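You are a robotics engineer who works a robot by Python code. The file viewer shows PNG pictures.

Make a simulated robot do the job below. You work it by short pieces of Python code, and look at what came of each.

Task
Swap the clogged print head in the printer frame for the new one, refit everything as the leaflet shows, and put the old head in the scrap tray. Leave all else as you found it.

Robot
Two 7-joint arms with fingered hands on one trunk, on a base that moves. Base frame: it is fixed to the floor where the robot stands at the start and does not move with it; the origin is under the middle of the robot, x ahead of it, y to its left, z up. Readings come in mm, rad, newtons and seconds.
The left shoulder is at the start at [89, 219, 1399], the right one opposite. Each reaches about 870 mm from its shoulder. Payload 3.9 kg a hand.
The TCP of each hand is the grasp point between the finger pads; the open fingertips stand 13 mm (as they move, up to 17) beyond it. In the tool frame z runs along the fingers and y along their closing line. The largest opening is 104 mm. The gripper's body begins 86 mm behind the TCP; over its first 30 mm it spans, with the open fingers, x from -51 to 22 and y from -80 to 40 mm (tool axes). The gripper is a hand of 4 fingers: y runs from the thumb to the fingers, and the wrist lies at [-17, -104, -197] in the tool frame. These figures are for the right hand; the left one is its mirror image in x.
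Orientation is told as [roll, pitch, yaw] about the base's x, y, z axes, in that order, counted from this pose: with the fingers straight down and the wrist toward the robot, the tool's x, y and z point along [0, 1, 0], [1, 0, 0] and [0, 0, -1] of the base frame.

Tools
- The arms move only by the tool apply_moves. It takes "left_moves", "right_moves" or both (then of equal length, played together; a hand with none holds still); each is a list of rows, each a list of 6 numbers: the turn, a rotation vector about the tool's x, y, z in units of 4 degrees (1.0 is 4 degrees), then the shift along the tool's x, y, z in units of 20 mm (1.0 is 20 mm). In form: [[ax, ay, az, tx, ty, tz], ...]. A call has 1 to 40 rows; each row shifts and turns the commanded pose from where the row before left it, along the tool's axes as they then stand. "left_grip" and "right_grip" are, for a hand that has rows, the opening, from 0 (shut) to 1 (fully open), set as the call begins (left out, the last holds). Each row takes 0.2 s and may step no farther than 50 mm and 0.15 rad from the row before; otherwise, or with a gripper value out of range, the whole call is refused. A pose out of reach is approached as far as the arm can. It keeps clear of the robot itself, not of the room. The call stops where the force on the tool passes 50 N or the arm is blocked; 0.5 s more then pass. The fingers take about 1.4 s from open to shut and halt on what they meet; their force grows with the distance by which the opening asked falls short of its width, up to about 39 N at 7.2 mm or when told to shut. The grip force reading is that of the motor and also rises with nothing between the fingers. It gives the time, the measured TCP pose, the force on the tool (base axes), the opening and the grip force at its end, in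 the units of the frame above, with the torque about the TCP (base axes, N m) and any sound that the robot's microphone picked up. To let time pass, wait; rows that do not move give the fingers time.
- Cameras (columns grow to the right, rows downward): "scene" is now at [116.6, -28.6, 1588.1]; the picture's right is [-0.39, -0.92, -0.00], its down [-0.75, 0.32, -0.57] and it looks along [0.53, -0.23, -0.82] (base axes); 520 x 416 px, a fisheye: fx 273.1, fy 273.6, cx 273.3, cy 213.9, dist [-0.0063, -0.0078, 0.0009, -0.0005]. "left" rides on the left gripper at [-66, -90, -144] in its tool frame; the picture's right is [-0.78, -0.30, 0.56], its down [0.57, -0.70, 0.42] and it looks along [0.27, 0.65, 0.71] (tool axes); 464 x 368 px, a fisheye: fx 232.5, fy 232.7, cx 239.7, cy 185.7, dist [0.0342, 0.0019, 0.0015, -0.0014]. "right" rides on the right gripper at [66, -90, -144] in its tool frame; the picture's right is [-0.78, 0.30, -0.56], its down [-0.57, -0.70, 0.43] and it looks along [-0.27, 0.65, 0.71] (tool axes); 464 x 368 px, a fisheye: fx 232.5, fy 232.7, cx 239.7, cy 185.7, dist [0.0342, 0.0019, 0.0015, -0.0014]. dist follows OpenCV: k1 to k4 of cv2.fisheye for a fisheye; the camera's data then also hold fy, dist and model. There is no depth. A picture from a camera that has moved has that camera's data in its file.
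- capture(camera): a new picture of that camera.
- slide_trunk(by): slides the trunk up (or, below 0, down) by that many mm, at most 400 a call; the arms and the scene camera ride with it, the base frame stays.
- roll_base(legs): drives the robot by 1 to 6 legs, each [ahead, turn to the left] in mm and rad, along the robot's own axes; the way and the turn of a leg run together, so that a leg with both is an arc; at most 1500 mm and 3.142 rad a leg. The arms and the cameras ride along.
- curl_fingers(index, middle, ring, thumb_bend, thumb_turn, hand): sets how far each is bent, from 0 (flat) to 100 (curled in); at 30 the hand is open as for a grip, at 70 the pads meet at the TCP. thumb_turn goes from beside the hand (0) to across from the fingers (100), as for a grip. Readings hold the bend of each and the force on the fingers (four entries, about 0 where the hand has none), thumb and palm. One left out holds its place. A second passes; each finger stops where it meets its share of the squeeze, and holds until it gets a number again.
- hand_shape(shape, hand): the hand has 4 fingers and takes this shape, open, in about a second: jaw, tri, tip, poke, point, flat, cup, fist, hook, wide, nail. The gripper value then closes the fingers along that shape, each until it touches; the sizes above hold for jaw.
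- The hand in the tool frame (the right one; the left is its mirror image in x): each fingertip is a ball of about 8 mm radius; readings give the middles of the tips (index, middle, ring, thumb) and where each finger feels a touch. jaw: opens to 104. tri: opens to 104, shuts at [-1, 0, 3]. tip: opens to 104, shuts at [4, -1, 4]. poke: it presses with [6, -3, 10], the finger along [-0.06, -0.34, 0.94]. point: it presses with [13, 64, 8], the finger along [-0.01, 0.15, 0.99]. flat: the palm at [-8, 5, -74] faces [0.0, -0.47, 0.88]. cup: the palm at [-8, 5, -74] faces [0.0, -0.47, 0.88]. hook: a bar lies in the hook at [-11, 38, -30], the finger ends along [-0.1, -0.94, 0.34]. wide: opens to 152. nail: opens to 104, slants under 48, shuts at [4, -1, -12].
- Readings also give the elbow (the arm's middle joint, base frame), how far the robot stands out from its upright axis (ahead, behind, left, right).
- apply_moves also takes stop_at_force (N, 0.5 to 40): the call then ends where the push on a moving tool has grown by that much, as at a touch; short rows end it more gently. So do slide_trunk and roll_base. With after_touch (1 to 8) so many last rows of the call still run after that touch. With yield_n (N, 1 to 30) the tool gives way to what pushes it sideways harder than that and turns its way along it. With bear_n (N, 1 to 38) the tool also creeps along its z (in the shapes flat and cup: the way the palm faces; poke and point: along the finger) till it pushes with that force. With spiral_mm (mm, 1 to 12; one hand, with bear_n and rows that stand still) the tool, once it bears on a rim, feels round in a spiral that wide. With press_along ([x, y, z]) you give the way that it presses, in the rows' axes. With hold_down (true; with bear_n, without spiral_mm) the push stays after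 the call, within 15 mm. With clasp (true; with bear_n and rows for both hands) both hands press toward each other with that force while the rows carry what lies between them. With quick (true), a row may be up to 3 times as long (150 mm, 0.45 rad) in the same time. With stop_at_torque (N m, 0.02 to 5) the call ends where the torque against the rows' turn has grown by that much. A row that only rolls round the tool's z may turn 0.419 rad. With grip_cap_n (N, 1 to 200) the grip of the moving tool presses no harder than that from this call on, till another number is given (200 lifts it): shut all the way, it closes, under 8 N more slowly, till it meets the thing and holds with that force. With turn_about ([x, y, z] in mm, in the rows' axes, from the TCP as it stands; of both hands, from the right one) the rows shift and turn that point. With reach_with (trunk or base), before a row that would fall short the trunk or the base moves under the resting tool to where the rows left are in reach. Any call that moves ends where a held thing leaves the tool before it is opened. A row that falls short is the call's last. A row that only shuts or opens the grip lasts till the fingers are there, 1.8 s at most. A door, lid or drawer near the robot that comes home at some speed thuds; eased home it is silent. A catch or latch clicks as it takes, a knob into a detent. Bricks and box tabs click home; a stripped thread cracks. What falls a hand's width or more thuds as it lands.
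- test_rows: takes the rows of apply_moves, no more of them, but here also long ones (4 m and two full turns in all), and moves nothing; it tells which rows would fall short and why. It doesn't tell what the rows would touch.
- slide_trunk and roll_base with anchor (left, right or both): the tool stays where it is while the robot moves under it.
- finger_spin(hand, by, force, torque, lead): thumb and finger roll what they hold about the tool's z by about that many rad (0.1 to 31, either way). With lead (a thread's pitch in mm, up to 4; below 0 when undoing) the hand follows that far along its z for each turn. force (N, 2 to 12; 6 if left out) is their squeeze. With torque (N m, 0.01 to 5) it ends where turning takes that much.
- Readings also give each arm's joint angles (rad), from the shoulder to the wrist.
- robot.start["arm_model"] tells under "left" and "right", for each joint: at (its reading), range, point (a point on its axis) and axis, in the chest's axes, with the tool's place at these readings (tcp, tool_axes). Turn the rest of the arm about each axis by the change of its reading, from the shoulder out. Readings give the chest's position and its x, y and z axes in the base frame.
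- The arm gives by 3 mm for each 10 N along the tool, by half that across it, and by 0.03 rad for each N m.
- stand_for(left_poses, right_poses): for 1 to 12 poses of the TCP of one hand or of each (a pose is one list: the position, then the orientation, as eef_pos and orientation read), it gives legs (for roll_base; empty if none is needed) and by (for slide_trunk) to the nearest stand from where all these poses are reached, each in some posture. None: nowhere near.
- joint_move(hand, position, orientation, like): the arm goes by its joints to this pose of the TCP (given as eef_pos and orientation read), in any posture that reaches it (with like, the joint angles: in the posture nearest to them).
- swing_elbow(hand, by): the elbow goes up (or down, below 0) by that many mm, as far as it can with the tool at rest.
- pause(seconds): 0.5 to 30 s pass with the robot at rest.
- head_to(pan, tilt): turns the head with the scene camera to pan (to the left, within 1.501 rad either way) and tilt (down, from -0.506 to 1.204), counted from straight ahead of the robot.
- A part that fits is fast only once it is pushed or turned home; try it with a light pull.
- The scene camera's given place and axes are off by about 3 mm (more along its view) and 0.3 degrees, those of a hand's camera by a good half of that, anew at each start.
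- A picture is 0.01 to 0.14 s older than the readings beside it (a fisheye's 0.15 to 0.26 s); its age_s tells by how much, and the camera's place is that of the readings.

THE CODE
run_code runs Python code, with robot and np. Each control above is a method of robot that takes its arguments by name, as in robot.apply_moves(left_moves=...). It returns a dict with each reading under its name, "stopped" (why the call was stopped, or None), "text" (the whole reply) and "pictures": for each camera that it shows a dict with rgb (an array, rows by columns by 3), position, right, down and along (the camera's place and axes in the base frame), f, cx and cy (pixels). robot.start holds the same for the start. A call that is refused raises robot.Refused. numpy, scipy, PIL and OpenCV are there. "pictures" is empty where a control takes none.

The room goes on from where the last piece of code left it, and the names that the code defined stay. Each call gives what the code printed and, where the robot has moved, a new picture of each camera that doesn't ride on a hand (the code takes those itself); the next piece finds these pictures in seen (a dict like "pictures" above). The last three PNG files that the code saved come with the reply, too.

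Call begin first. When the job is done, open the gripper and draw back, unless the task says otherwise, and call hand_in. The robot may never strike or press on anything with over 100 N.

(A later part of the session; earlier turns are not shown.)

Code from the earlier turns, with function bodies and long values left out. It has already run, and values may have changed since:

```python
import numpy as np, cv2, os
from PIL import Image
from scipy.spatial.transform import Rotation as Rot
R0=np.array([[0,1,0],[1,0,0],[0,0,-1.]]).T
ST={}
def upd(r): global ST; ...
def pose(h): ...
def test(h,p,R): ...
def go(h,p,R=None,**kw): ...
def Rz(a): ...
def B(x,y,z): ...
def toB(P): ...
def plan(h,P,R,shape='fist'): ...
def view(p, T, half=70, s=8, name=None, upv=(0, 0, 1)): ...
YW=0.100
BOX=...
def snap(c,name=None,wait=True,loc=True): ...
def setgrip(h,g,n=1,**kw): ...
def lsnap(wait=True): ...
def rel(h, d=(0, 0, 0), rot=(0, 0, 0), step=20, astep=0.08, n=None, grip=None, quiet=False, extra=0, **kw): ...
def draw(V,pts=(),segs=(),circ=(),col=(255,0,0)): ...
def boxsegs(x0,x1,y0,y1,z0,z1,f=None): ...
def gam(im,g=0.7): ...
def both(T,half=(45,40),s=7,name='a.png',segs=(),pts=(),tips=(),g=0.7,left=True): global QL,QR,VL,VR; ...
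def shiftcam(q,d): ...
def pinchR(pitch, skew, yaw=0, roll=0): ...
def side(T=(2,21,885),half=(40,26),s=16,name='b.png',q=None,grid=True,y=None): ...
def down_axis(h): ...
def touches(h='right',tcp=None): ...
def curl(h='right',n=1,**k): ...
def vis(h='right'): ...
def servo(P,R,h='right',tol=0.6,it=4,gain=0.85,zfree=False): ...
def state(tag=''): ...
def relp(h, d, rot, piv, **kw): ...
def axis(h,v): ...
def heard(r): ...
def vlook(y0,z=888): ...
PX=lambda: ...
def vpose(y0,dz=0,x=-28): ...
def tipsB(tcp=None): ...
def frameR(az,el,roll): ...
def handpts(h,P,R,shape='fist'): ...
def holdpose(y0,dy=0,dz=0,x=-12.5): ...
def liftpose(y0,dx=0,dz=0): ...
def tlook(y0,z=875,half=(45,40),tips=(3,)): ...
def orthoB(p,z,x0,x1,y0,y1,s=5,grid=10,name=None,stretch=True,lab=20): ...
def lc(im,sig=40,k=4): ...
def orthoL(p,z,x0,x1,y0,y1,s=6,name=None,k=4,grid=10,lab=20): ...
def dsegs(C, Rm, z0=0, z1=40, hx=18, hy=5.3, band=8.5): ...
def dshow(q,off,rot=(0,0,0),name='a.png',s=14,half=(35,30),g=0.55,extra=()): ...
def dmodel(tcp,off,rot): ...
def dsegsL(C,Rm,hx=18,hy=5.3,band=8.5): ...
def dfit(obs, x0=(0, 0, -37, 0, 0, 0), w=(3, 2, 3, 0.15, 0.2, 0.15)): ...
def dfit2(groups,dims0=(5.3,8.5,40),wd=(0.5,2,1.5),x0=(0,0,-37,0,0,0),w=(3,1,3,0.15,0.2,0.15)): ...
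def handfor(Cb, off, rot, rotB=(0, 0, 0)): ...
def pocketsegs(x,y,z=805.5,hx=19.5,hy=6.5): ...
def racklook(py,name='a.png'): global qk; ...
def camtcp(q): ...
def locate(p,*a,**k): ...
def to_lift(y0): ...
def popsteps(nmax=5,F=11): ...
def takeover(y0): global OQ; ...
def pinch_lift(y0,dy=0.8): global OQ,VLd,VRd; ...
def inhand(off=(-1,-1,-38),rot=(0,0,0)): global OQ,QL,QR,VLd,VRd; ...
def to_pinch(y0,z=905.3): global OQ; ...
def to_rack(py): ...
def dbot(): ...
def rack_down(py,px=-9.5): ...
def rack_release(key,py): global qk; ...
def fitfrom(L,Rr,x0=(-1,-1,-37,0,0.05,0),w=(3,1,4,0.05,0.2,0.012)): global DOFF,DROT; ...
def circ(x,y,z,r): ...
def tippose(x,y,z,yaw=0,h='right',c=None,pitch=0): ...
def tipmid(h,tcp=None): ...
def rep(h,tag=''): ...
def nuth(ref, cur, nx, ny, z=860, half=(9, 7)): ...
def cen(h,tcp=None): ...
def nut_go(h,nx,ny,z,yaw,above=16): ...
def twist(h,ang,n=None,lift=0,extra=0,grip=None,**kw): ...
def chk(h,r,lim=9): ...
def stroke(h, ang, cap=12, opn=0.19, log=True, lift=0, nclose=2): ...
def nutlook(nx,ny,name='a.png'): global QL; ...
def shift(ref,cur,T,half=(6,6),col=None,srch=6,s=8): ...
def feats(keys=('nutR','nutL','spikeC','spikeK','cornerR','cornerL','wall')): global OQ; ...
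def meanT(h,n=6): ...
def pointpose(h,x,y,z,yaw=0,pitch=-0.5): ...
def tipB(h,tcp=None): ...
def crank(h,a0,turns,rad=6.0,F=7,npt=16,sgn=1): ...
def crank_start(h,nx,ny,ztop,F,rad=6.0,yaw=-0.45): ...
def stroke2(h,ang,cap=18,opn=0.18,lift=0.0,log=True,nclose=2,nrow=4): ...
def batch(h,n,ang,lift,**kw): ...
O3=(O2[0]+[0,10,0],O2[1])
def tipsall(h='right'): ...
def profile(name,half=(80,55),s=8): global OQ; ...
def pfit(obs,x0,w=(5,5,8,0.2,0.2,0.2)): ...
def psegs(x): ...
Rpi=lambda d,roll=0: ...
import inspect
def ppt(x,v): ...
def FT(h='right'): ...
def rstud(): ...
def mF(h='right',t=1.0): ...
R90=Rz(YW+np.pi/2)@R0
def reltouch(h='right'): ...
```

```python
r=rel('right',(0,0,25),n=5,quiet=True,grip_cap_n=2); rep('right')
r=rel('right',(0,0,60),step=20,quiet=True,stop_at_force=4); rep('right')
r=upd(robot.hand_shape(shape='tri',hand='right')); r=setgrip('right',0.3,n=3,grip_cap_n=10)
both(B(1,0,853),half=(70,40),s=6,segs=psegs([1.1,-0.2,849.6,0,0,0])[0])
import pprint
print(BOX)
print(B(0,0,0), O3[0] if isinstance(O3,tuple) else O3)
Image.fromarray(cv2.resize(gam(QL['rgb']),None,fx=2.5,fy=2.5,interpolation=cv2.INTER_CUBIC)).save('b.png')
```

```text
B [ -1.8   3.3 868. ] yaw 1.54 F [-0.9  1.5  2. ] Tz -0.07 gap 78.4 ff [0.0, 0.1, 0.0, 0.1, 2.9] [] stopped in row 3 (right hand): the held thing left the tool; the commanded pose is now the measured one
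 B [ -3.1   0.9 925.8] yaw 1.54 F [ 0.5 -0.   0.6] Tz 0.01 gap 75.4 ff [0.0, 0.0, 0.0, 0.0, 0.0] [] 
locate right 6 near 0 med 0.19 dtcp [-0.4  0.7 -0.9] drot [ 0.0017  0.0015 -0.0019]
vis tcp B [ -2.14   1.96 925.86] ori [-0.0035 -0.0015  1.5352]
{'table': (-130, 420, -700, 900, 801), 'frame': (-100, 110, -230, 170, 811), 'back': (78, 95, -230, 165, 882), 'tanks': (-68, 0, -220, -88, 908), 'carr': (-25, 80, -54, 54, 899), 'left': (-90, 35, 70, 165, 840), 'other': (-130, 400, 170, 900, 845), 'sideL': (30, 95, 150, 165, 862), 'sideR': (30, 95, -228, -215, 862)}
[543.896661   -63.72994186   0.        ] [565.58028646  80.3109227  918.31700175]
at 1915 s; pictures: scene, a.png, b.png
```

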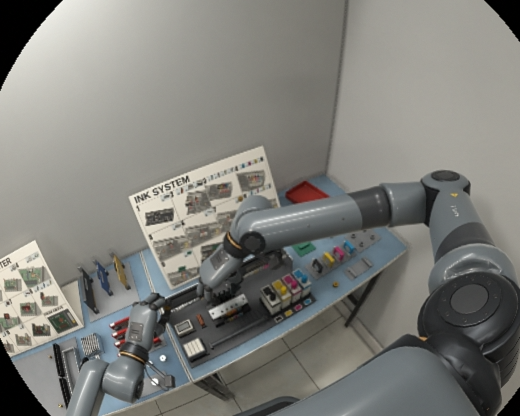

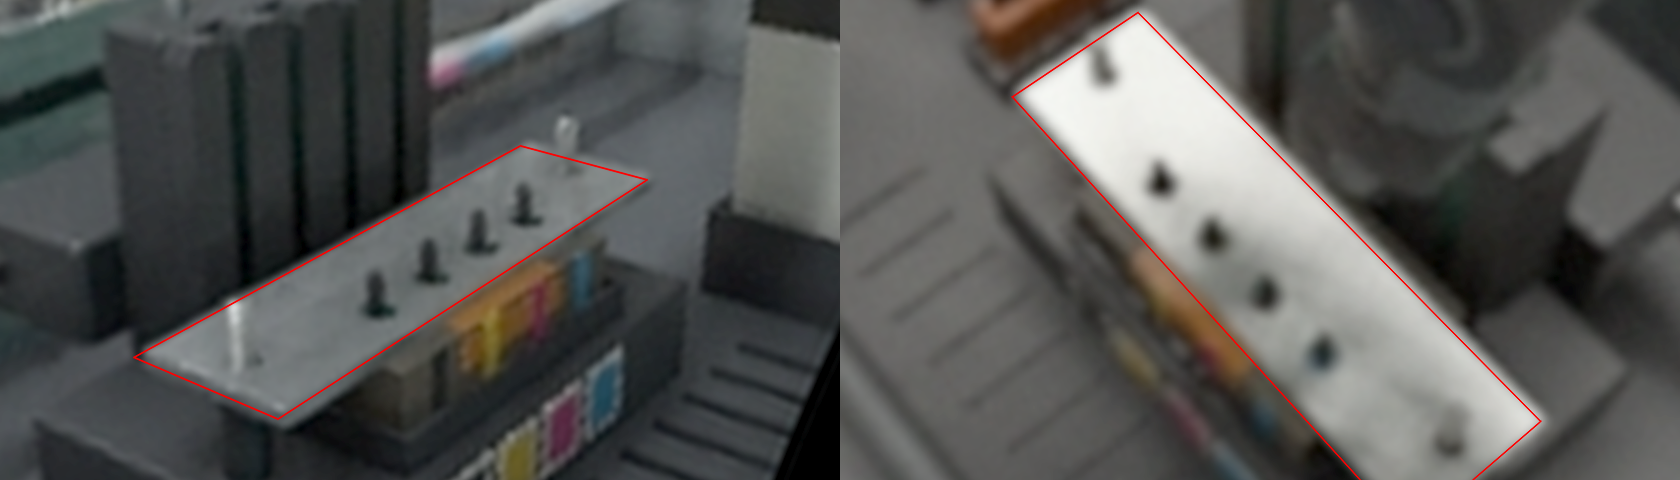

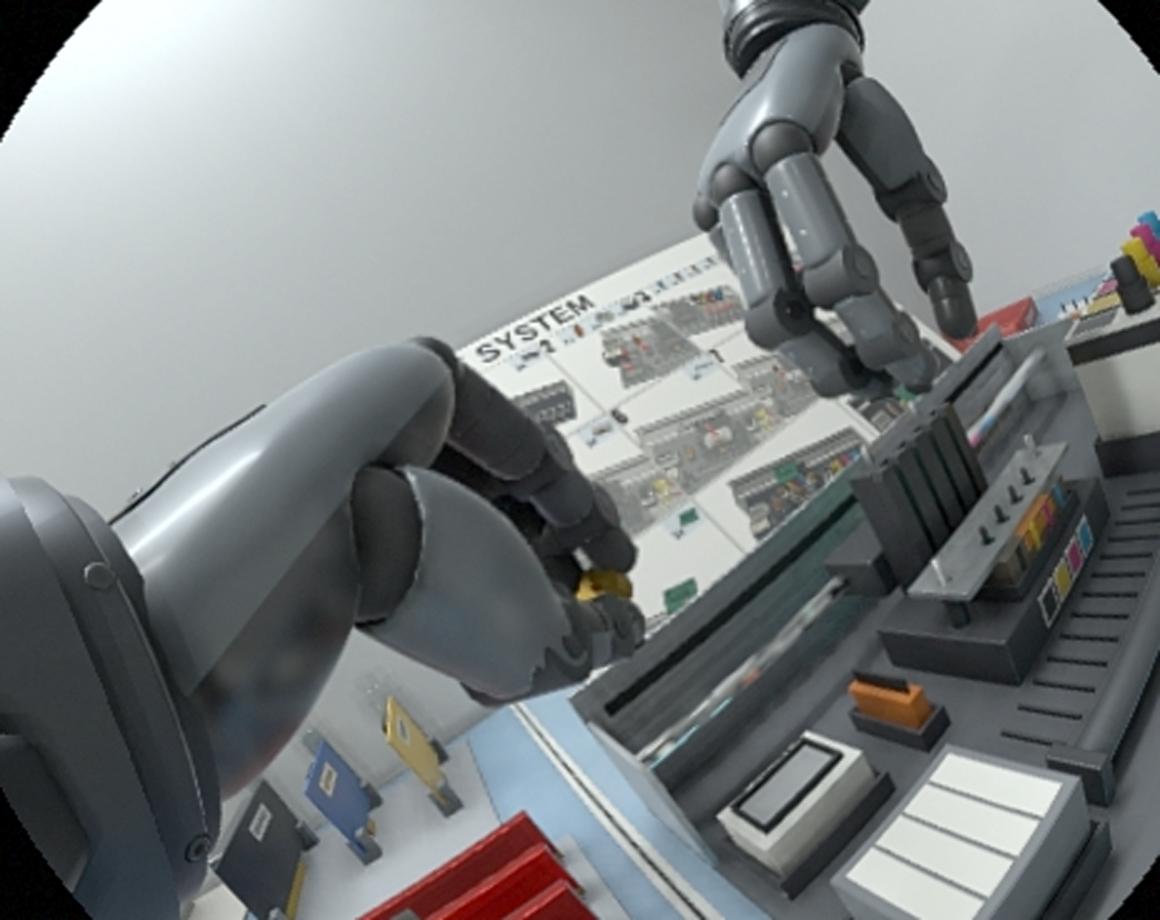

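```python
r=go('right',B(-30,0,960),R90,quiet=True,stop_at_force=4)
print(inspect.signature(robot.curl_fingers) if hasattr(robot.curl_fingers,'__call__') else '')
CUR={}
for (i,t) in [(66,40),(70,45),(72,50),(74,55),(76,58),(78,61),(80,64),(83,55)]:
    r=upd(robot.curl_fingers(index=i,middle=i,thumb_bend=t,hand='right'))
    CUR[(i,t)]=np.array(ST['right_fingertips']); print(i,t,ST['right_fingertips'],ST['right_bend'],ST['right_finger forces'])
print(r['text'][:300])
```

```text
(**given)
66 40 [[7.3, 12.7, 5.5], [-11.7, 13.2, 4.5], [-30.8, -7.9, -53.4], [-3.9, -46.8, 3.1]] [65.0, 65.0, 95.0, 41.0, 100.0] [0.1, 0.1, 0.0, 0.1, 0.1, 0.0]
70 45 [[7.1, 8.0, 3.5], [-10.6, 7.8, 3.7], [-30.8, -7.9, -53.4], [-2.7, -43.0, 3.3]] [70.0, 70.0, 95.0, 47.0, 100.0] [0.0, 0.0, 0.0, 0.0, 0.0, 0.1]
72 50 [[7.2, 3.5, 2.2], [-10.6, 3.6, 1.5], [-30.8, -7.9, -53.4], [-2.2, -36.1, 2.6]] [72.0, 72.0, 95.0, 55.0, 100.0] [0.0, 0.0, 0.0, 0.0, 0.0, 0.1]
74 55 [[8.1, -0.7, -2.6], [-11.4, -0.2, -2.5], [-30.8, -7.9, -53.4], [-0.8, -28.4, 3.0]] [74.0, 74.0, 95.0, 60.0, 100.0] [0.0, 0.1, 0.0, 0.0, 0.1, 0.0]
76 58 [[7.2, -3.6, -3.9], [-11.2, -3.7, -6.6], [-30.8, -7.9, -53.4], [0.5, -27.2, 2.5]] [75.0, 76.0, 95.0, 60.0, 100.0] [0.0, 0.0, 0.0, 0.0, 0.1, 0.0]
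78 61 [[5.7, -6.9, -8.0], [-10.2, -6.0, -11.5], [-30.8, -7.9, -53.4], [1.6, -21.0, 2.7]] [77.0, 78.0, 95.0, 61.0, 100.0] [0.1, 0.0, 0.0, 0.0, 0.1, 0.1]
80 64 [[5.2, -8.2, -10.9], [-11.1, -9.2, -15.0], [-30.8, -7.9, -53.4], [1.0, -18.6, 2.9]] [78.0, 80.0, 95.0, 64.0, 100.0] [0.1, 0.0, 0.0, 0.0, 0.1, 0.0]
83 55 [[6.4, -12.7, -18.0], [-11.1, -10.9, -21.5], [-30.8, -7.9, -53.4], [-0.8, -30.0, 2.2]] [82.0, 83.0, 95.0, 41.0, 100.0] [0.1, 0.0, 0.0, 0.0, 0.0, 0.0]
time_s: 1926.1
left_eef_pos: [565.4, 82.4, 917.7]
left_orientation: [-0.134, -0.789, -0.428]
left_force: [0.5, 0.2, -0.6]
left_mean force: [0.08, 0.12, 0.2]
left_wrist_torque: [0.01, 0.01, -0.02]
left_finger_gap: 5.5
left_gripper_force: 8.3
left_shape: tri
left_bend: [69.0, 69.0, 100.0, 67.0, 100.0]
at 1926 s; pictures: scene
```

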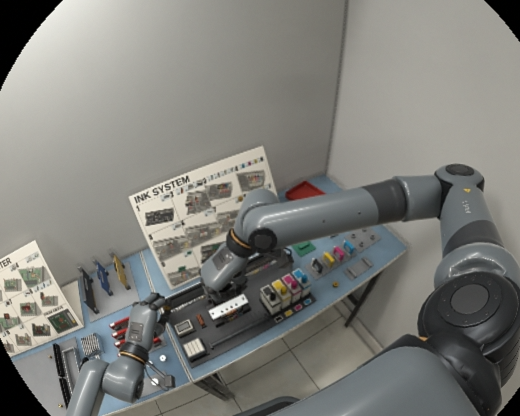

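```python
def RF(delta=0.785,yaw=0,roll=0):
    return Rz(YW)@Rot.from_rotvec([roll,0,0]).as_matrix()@Rz(yaw)@Rot.from_rotvec([0,-(np.pi/2-delta),0]).as_matrix()@R0
CF=np.array([0.5,-13.3,-2.4])   # plate mid-plane point over the thumb ball, tool frame
def fpose(x,y,z,R): return B(x,y,z)-R@CF,R
print(RF().round(2))
for p in [(-10,38,861),(-40,38,910),(-10,-265,846),(-60,38,940)]: plan('right',*fpose(*p,RF()))
print(test('right',*fpose(-60,20,950,RF())))
print(ST['right_joint angles'])
```

```text
[[-0.1   0.7   0.7 ]
 [ 1.    0.07  0.07]
 [ 0.    0.71 -0.71]]
[541. -26. 869.] [ 0.   -0.79  0.1 ] ('carr', -9) ik 0.0 [-0.17  0.51 -0.91  2.08  1.92  0.85 -1.69] mg 0.43 4 elb [ 136. -343. 1025.]
[511. -29. 918.] [ 0.   -0.79  0.1 ] ('carr', 33) ik 0.0 [-0.21  0.61 -0.94  2.29  1.99  0.94 -1.79] mg 0.23 4 elb [ 126. -367. 1039.]
[ 571. -328.  854.] [ 0.   -0.79  0.1 ] ('tanks', 13) ik 0.0 [-0.18  1.25 -0.76  2.    1.81  0.76 -0.81] mg 0.51 4 elb [ 155. -491. 1176.]
[491. -31. 948.] [ 0.   -0.79  0.1 ] ('carr', 69) ik 0.0 [-0.25  0.65 -0.95  2.41  2.    0.98 -1.85] mg 0.1 4 elb [ 115. -378. 1048.]
every row is in reach
right fingertips at the last pose, as now bent (base frame): [[473.0, -45.0, 964.0], [473.0, -62.0, 968.0], [455.0, -83.0, 993.0], [476.0, -51.0, 937.0]]
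[0.908, 1.192, -1.206, 2.238, 1.585, -0.822, -0.59]
at 1926 s; pictures: scene
```

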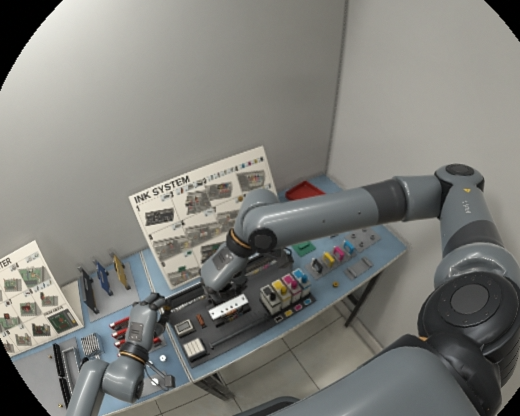

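```python
r=go('right',B(-30,-10,960),Rz(YW+0.4)@R0,quiet=True,stop_at_force=5); print(r['stopped'])
r=go('right',*fpose(-30,0,950,RF()),quiet=True,stop_at_force=5); print(r['stopped'])
r=go('right',*fpose(-25,30,905,RF()),quiet=True,stop_at_force=4); print(r['stopped']); rep('right')
ims=[]
for t in (56,64):
    r=upd(robot.curl_fingers(index=78,middle=77,thumb_bend=t,hand='right')); print(ST['right_fingertips'],tipsall(),ST['right_finger forces'])
    q=lsnap();P,R=pose('right');V=view(q,P+R@CF,(50,45),8);V['im']=gam(V['im'],0.6)
    draw(V,circ=[(P+R@np.array(ST['right_fingertips'][i]),7) for i in (0,1,3)],col=(255,255,0));ims.append(V['im'])
Image.fromarray(np.hstack(ims)).save('a.png')
q=snap('right');V=view(q,P+R@CF,(60,45),7);Image.fromarray(gam(V['im'],0.6)).save('b.png')
print(ST['right_joint angles'])
```

```text
None
None
None
 B [-13.9  30.5 913. ] yaw -0.0 F [-0.1 -0.8 -0.3] Tz 0.01 gap 14.2 ff [0.1, 0.1, 0.1, 0.0, 0.1] [] 
[[5.7, -10.6, -14.7], [-11.5, -6.7, -12.9], [-30.8, -7.9, -53.4], [-1.4, -27.2, 2.6]] [[-31.6, 36.2, 915.7], [-27.6, 19.0, 917.2], [-57.3, -0.1, 944.9], [-31.0, 29.0, 891.7]] [0.0, 0.0, 0.0, 0.0, 0.0, 0.0]
[[6.8, -8.1, -9.2], [-11.0, -5.2, -9.0], [-30.8, -7.9, -53.4], [1.5, -18.2, 3.1]] [[-25.9, 37.3, 913.6], [-23.8, 19.5, 915.6], [-57.3, -0.1, 944.9], [-24.3, 31.9, 897.8]] [0.0, 0.1, 0.0, 0.0, 0.1, 0.0]
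locate right 21 near 1 med 0.16 dtcp [-0.2 -0.4 -0.6] drot [ 0.0014 -0.0022 -0.0048]
[0.094, 0.707, -1.265, 1.904, -1.267, -1.145, 1.855]
at 1938 s; pictures: scene, a.png, b.png
```

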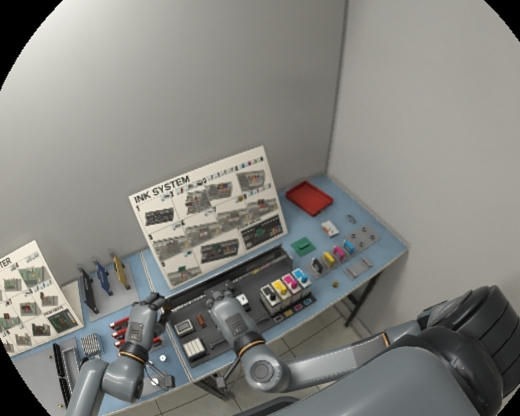

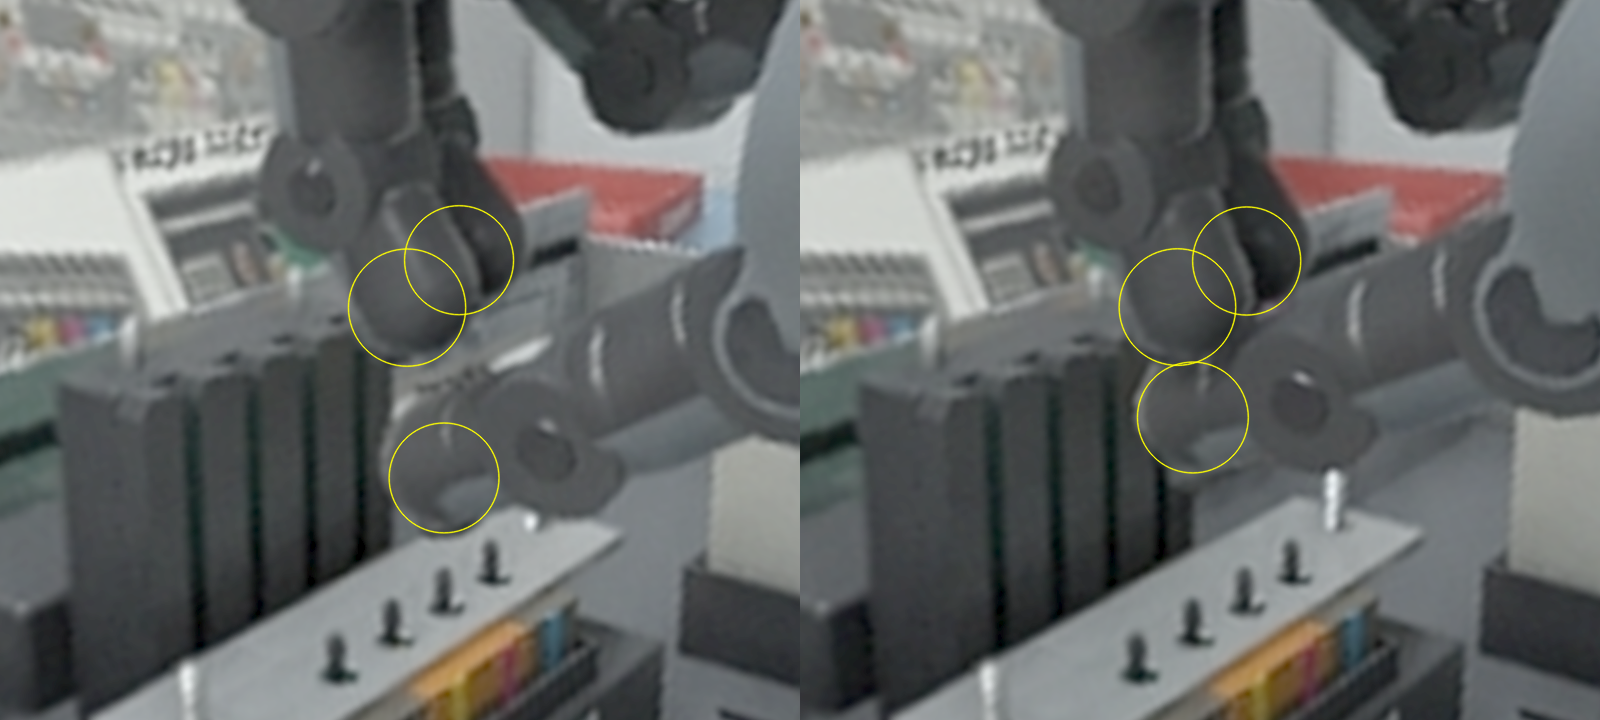

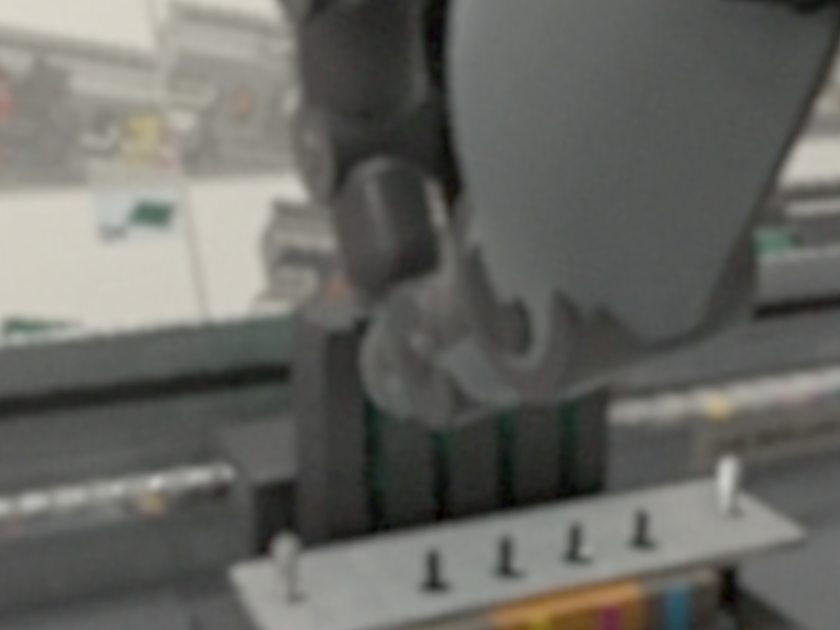

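```python
r=go('right',*fpose(-30,0,950,RF()),quiet=True,stop_at_force=5); print(r['stopped'])
r=upd(robot.hand_shape(shape='tri',hand='right')); r=setgrip('right',0.31,n=3,grip_cap_n=10)
r=go('right',B(-30,-10,960),Rz(YW+0.4)@R0,quiet=True,stop_at_force=5); print(r['stopped'],ST['right_joint angles'])
r=go('right',B(-20,0,960),R90,quiet=True,stop_at_force=5); print(r['stopped'],ST['right_joint angles'])
r=go('right',B(-10,10,960),Rpi(-0.8),quiet=True,stop_at_force=5); print(r['stopped'],ST['right_joint angles'])
r=go('right',B(1,44,930),Rpi(0),quiet=True,stop_at_force=5); print(r['stopped'],ST['right_joint angles'])
r=go('right',B(1,44.5,875),Rpi(0),step=15,quiet=True,stop_at_force=3); print(r['stopped']); rep('right'); print(tipsall())
```

```text
None
None [0.478, 1.117, -1.133, 2.447, 0.307, -1.107, 1.023]
None [0.949, 1.187, -1.234, 2.204, 1.634, -0.808, -0.62]
None [1.1, 0.897, -1.22, 1.855, 1.976, -1.318, -1.396]
None [1.203, 0.52, -1.328, 1.538, 1.885, -1.695, -2.002]
None
 B [  1.8  44.4 874.8] yaw -3.14 F [ 0.4 -0.3  0.2] Tz -0.01 gap 32.1 ff [0.0, 0.0, 0.0, 0.0, 0.0] [] 
[[-21.8, 35.2, 870.4], [-21.6, 54.3, 871.5], [9.2, 74.7, 928.4], [25.5, 44.2, 872.3]]
at 1956 s; pictures: scene
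```

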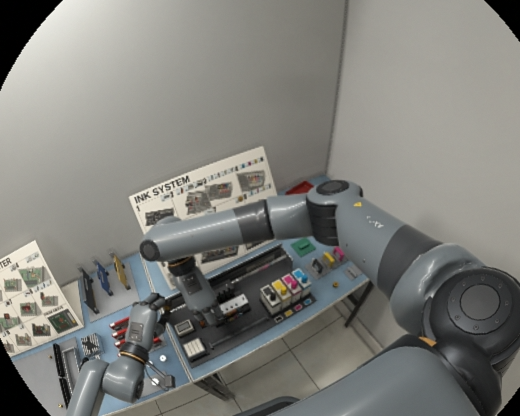

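```python
def servo(h,tgt,n=2,tol=0.7,tries=3,**kw):
    for i in range(tries):
        d=np.array(tgt,float)-toB(pose(h)[0])
        if np.abs(d).max()<tol: break
        r=rel(h,d*(1 if i==0 else 0.7),n=max(n,int(np.linalg.norm(d)/2.5)+1),extra=1,quiet=True,**kw)
        if r['stopped']: print(r['stopped'][:70]); break
    rep(h)
servo('right',(1.2,45.8,852),stop_at_force=2); print(tipsall())
r=setgrip('right',0.12,n=6,grip_cap_n=8); rep('right'); print(touches(),reltouch())
```

```text
B [  2.4  44.6 851.6] yaw -3.14 F [-0.9 -0.5 -0.5] Tz 0.02 gap 32.1 ff [0.1, 0.1, 0.1, 0.0, 0.1] [] 
[[-21.2, 35.5, 847.2], [-21.1, 54.6, 848.3], [9.7, 74.9, 905.2], [26.1, 44.5, 849.1]]
 B [  2.1  45.  851.8] yaw -3.15 F [-0.4  0.9 -0.2] Tz -0.07 gap 20.0 ff [5.9, 1.4, 0.0, 0.1, 6.6] [] 
[[-12.6, 37.6, 846.2], [-11.9, 49.8, 848.4], None, [16.1, 45.1, 849.4]] [[-0.5, -5.1, -0.2], [6.4, -1.6, 0.8], None, [0.2, 7.4, -0.1]]
at 1962 s; pictures: scene
```

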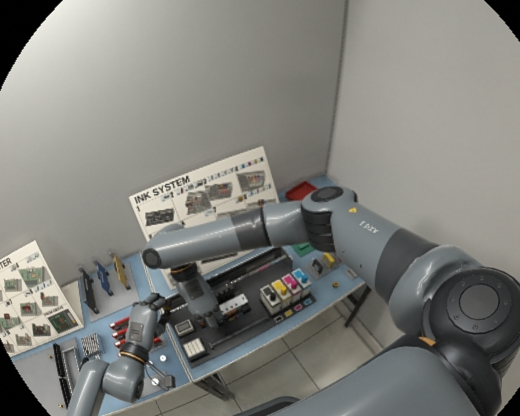

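```python
for i in range(4):
    F,T=FT()
    r=rel('right',(np.clip(0.4*F[0],-0.7,0.7),np.clip(0.3*F[1],-0.5,0.5)-0.15,4),n=3,extra=1,quiet=True); rep('right'); print(r['stopped'],reltouch())
    if r['stopped'] or ST['right_finger forces'][4]<3 or ST['right_finger_gap']<16: break
print(touches())
both(B(1,10,855),half=(70,45),s=6,pts=[B(1,45,860.5),B(1,-45,860.5)])
```

```text
B [  0.8  45.9 856. ] yaw -3.14 F [-2.1  0.6  3.4] Tz -0.07 gap 16.3 ff [5.8, 1.4, 0.1, 0.0, 5.1] [] 
None [[-1.0, -4.9, 0.4], [5.8, -0.7, 2.8], None, [-1.7, -0.3, 8.2]]
 B [  1.   46.3 857.8] yaw -3.14 F [-2.5  1.8 -2.4] Tz -0.1 gap 15.6 ff [6.2, 1.1, 0.1, 0.0, 3.9] [] 
None [[0.3, -6.3, 0.7], [7.6, -0.1, 4.2], None, [-4.0, -1.6, 8.8]]
[[-10.7, 38.1, 852.3], [-12.0, 50.8, 851.5], None, [16.3, 50.5, 846.9]]
locate right 2 near 2 med 0.83 dtcp [-1.7  0.3  0.5] drot [-0.0011 -0.0004 -0.0041]
vis tcp B [  0.53  46.82 859.54] ori [-0.0042 -0.0009 -3.1474]
at 1965 s; pictures: scene, a.png
```

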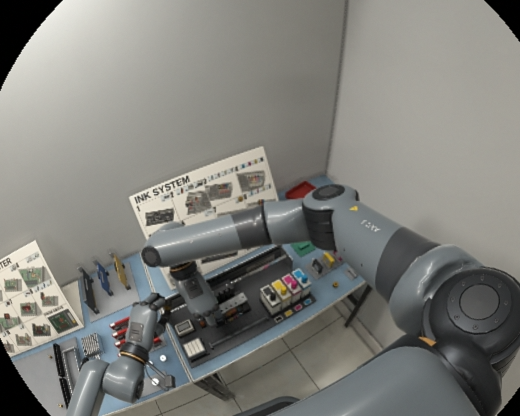

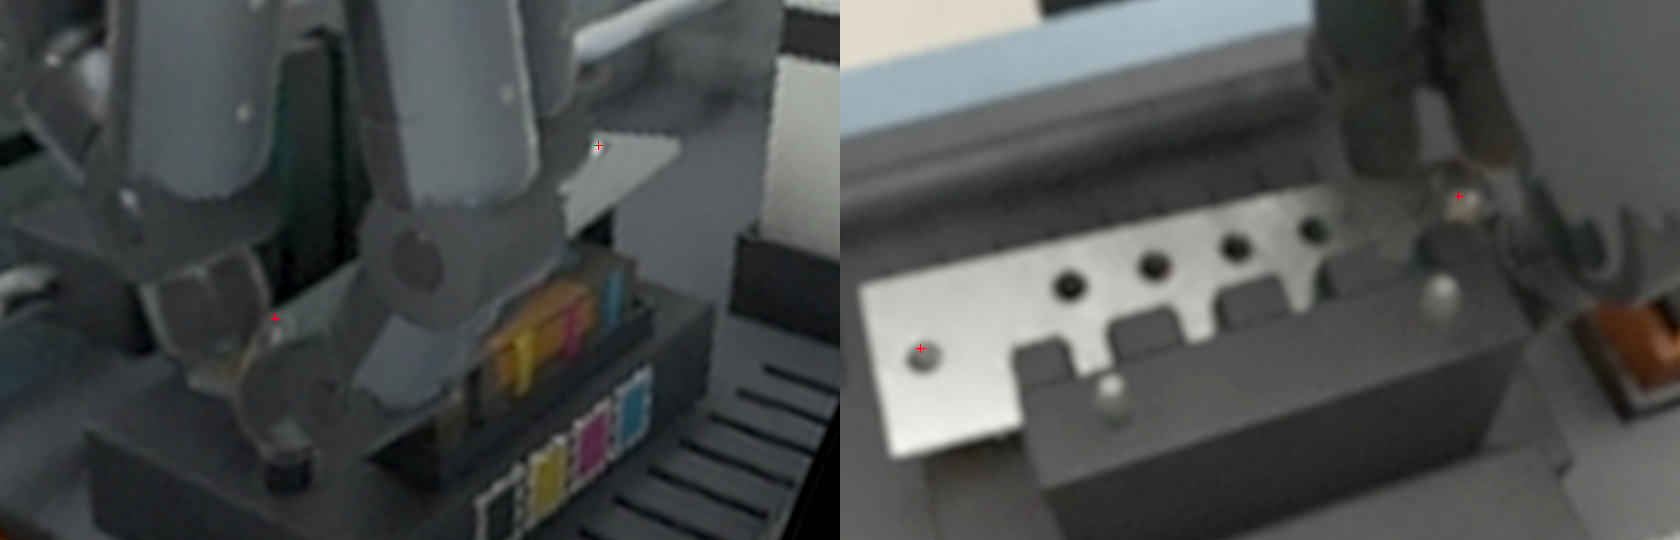

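```python
r=setgrip('right',0.2,n=4,grip_cap_n=3); rep('right'); print(heard(r))
r=setgrip('right',0.32,n=4); rep('right'); print(heard(r))
both(B(1,10,855),half=(70,45),s=6,pts=[B(1,45,860.5),B(1,-45,860.5)])
```

```text
B [  2.2  45.6 858.4] yaw -3.14 F [-0.3 -1.7  1.3] Tz -0.01 gap 21.0 ff [0.0, 0.0, 0.0, 0.0, 0.1] [] 
[]
 B [  2.3  45.6 858.3] yaw -3.14 F [ 0.6  0.  -0.4] Tz -0.03 gap 34.2 ff [0.0, 0.0, 0.0, 0.0, 0.1] [] 
[]
locate right 2 near 2 med 0.75 dtcp [-0.9 -0.6  0.5] drot [-0.0011 -0.0002 -0.0029]
vis tcp B [  1.19  45.43 859.23] ori [-0.0028  0.0016 -3.1458]
at 1969 s; pictures: scene, a.png
```

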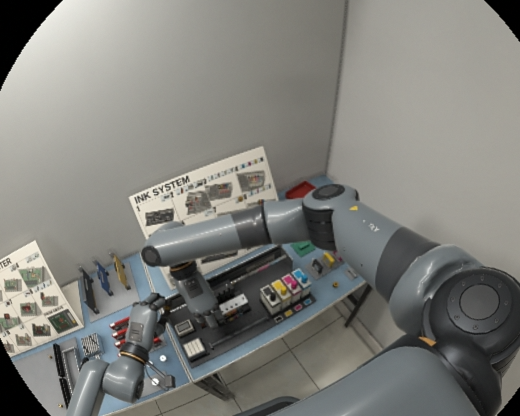

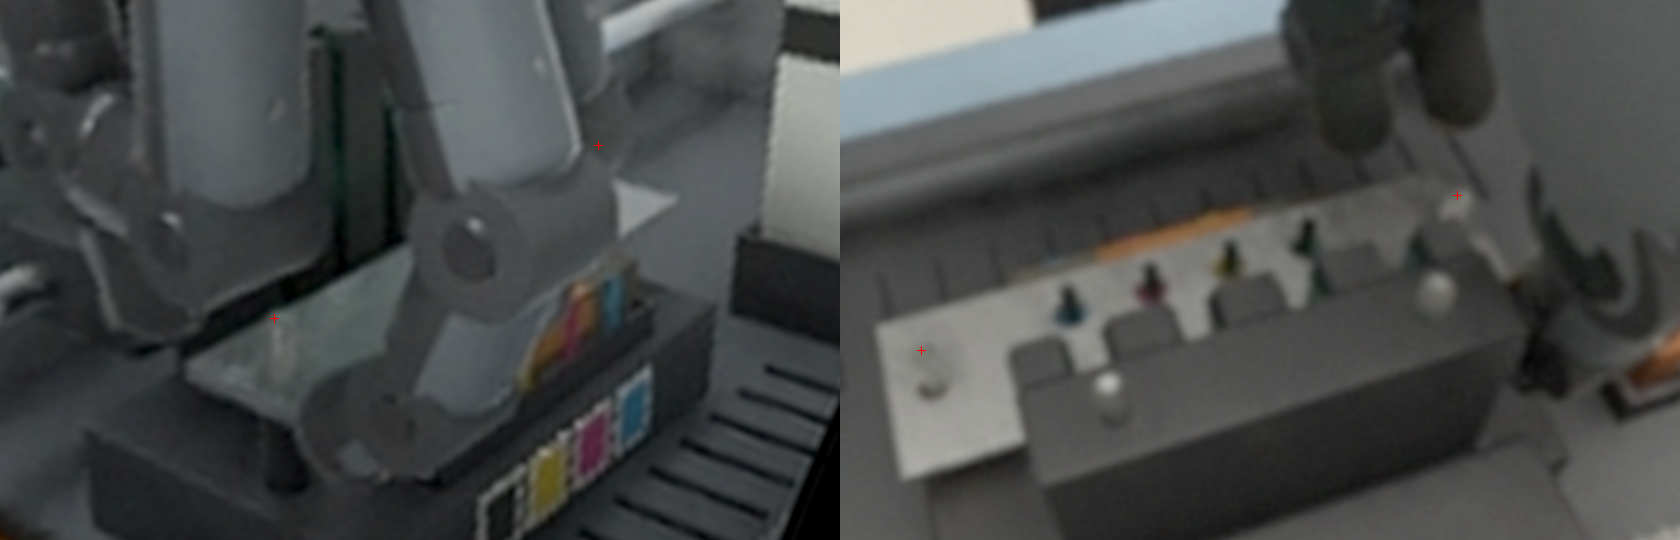

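```python
r=rel('right',(0,3,70),step=20,quiet=True,stop_at_force=4); rep('right')
r=upd(robot.hand_shape(shape='nail',hand='right')); r=setgrip('right',0.31,n=5,grip_cap_n=5)
r=go('right',B(0.8,48,860),Rz(YW)@Rot.from_rotvec([0,-0.02,0]).as_matrix()@Rz(np.pi-0.05)@R0,step=15,quiet=True,stop_at_force=3); print(r['stopped'])
servo('right',(0.8,48,839.5),stop_at_force=2); print(tipsall())
r=setgrip('right',0.0,n=8,grip_cap_n=5); rep('right'); print(touches(),reltouch())
r=setgrip('right',0.0,n=3,grip_cap_n=8); rep('right'); print(touches(),reltouch())
```

```text
B [  2.4  49.3 928.6] yaw -3.14 F [-0.   0.6 -0.7] Tz 0.05 gap 34.2 ff [0.0, 0.0, 0.1, 0.1, 0.1] [] 
None
 B [  1.9  48.4 840.1] yaw -3.2 F [-0.7  1.   0. ] Tz 0.05 gap 32.2 ff [0.0, 0.0, 0.1, 0.0, 0.8] [] 
[[-21.1, 40.2, 851.7], [6.5, 59.2, 885.5], [9.3, 78.5, 894.4], [27.0, 47.4, 854.5]]
 B [  2.4  48.5 840.3] yaw -3.2 F [ 0.6 -0.3  1.4] Tz 0.01 gap 24.9 ff [2.8, 0.1, 0.0, 0.0, 3.2] [] 
[[-11.5, 41.8, 848.8], None, None, [17.0, 48.3, 848.6]] [[-2.2, -4.8, 2.9], None, None, [-0.6, 7.2, 5.8]]
 B [ -0.5  47.7 840.1] yaw -3.2 F [-0.8  0.3  1.6] Tz -0.06 gap 22.3 ff [6.1, 0.0, 0.0, 0.0, 5.6] [] 
[[-13.8, 40.5, 848.4], None, None, [14.8, 49.9, 847.8]] [[-0.6, -5.4, 2.3], None, None, [-2.9, 5.8, 6.0]]
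at 1986 s; pictures: scene
```

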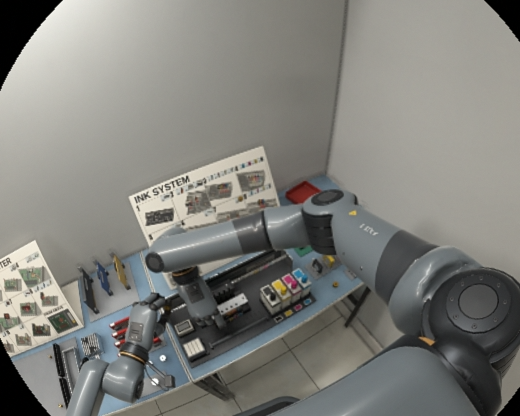

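```python
for i in range(5):
    F,T=FT()
    r=rel('right',(np.clip(0.4*F[0],-0.7,0.7),np.clip(0.3*F[1],-0.5,0.5)-0.2,3.4),rot=(0.012,0,0),n=3,extra=1,quiet=True); rep('right'); print(r['stopped'],reltouch())
    if r['stopped'] or ST['right_finger forces'][4]<3 or ST['right_finger_gap']<16: break
print(touches())
both(B(1,10,855),half=(70,45),s=6,pts=[B(1,45,860.5),B(1,-45,860.5)])
```

```text
B [  0.8  47.1 842.1] yaw -3.19 F [-0.7 -0.5 -0.2] Tz -0.02 gap 21.4 ff [8.1, 0.0, 0.0, 0.0, 5.2] [] 
None [[-1.6, -5.4, 4.7], None, None, [-3.0, 6.6, 7.1]]
 B [  0.6  48.5 845. ] yaw -3.2 F [-0.8 -0.  -0.2] Tz -0.05 gap 21.3 ff [8.5, 0.0, 0.0, 0.1, 6.3] [] 
None [[-1.1, -4.8, 6.0], None, None, [-4.7, 6.5, 6.8]]
 B [  0.8  47.4 848.3] yaw -3.2 F [-0.5  1.8 -0.4] Tz -0.02 gap 20.8 ff [9.3, 0.0, 0.1, 0.0, 6.3] [] 
None [[0.0, -5.5, 6.1], None, None, [-4.1, 6.0, 8.8]]
 B [  0.1  48.4 853.1] yaw -3.2 F [-0.1 -0.4  0.4] Tz -0.05 gap 20.8 ff [10.5, 0.0, 0.0, 0.0, 6.1] [] 
None [[0.9, -5.0, 5.8], None, None, [-3.8, 5.5, 9.5]]
 B [ -1.2  47.9 856.3] yaw -3.19 F [-0.6  0.5 -0.3] Tz -0.04 gap 20.8 ff [10.9, 0.1, 0.0, 0.0, 5.8] [] 
None [[1.8, -5.2, 5.7], None, None, [-3.9, 6.0, 8.5]]
[[-14.3, 37.4, 861.6], None, None, [13.9, 50.8, 861.7]]
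locate: too few 1
vis tcp B [  1.92  47.48 856.39] ori [-0.0626  0.0205 -3.1947]
at 1992 s; pictures: scene, a.png
```

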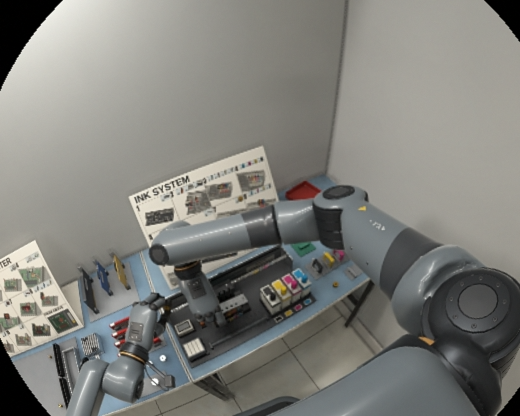

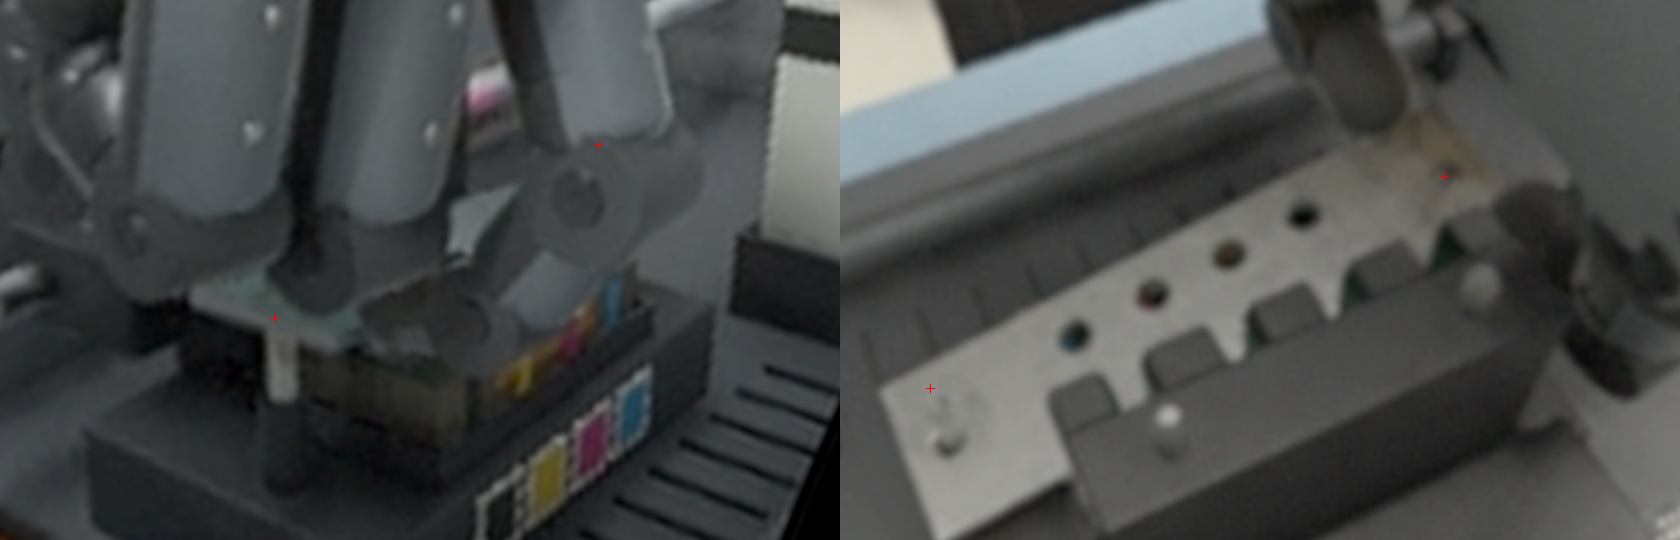

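```python
r=rel('right',(0,-0.3,1.5),n=2,extra=1,quiet=True); rep('right')
r=rel('right',(-5,-0.3,0),n=5,extra=1,quiet=True,stop_at_force=2.5); rep('right'); print(touches())
for i in range(5):
    r=rel('right',(0,0,-1),n=1,extra=2,quiet=True); rep('right'); print(touches())
    if mF(t=0.5)[2]>0.5: break
both(B(1,10,855),half=(70,45),s=6,pts=[B(1,45,860.5),B(1,-45,860.5)])
```

```text
B [ -0.5  46.5 856. ] yaw -3.2 F [-1.2  0.9  0.6] Tz -0.05 gap 20.8 ff [11.7, 0.0, 0.1, 0.0, 5.7] [] 
 B [ -5.8  47.6 856.8] yaw -3.19 F [ 0.2 -1.2 -0.3] Tz -0.02 gap 20.8 ff [8.8, 0.0, 0.1, 0.1, 4.6] [] 
[[-18.1, 39.3, 861.8], None, None, [7.8, 50.8, 863.4]]
 B [ -4.3  45.8 855.8] yaw -3.19 F [ 0.7 -1.   2. ] Tz -0.01 gap 21.0 ff [8.5, 0.1, 0.0, 0.1, 4.8] [] 
[[-18.5, 37.3, 860.5], None, None, [9.9, 48.5, 862.5]]
locate: too few 1
vis tcp B [ -4.08  46.24 857.03] ori [-0.0627  0.0202 -3.1918]
at 1996 s; pictures: scene, a.png
```

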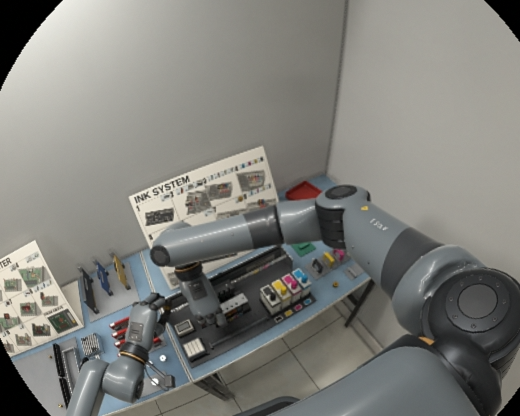

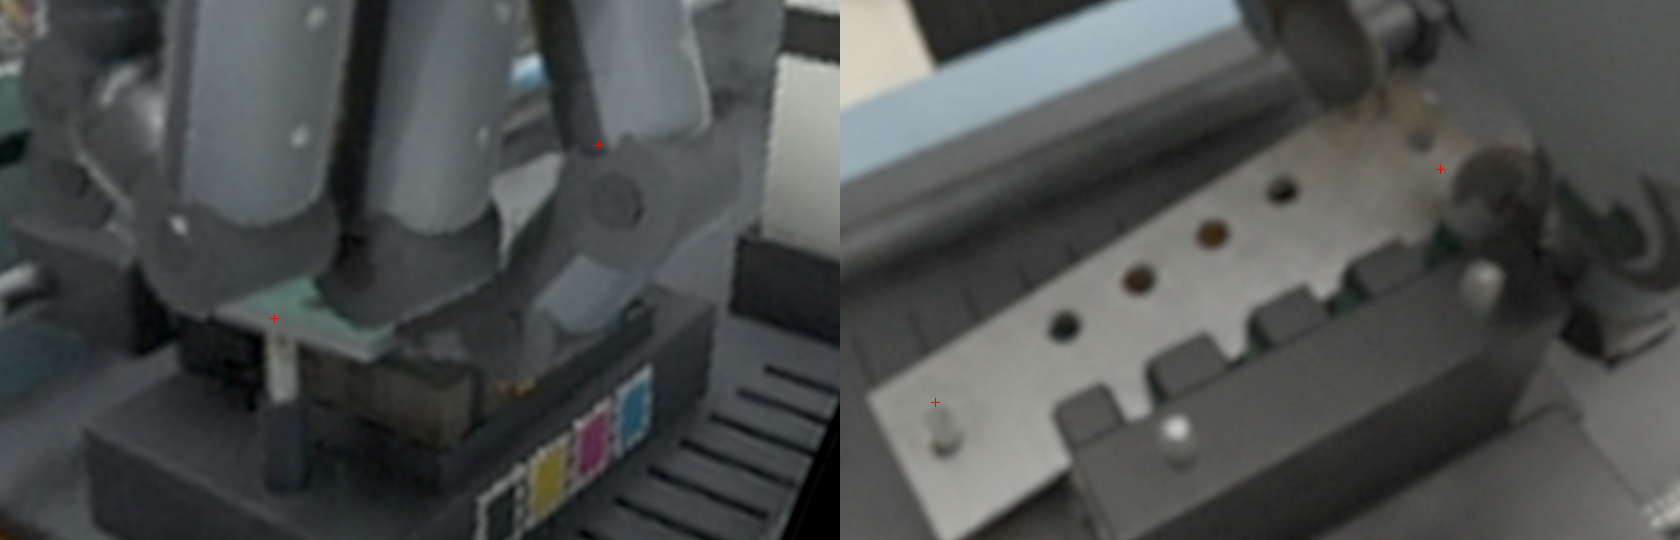

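```python
r=setgrip('right',0.0,n=2,grip_cap_n=3)
r=setgrip('right',0.33,n=4); rep('right'); print(heard(r),tipsall()[::3])
r=rel('right',(0,0,30),step=8,quiet=True,stop_at_force=3); rep('right')
r=go('right',B(-5,40,935),Rpi(0),quiet=True,stop_at_force=4)
both(B(1,0,855),half=(70,45),s=6,pts=[B(1,45,860.5),B(1,-45,860.5)])
```

```text
B [ -4.5  45.8 855.4] yaw -3.2 F [-0.8 -0.6 -0.7] Tz 0.01 gap 35.2 ff [0.0, 0.0, 0.0, 0.0, 0.1] [] 
[] [[-29.9, 37.9, 866.4], [21.3, 43.8, 868.4]]
 B [ -5.1  47.9 887.4] yaw -3.2 F [-0.4  0.8 -0.6] Tz 0.0 gap 35.2 ff [0.0, 0.0, 0.0, 0.0, 0.0] [] 
locate right 2 near 2 med 0.61 dtcp [-1.7  1.  -0.1] drot [ 0.0006  0.001  -0.0041]
vis tcp B [ -5.89  42.01 935.34] ori [-0.0042 -0.0063 -3.1453]
at 2003 s; pictures: scene, a.png
```

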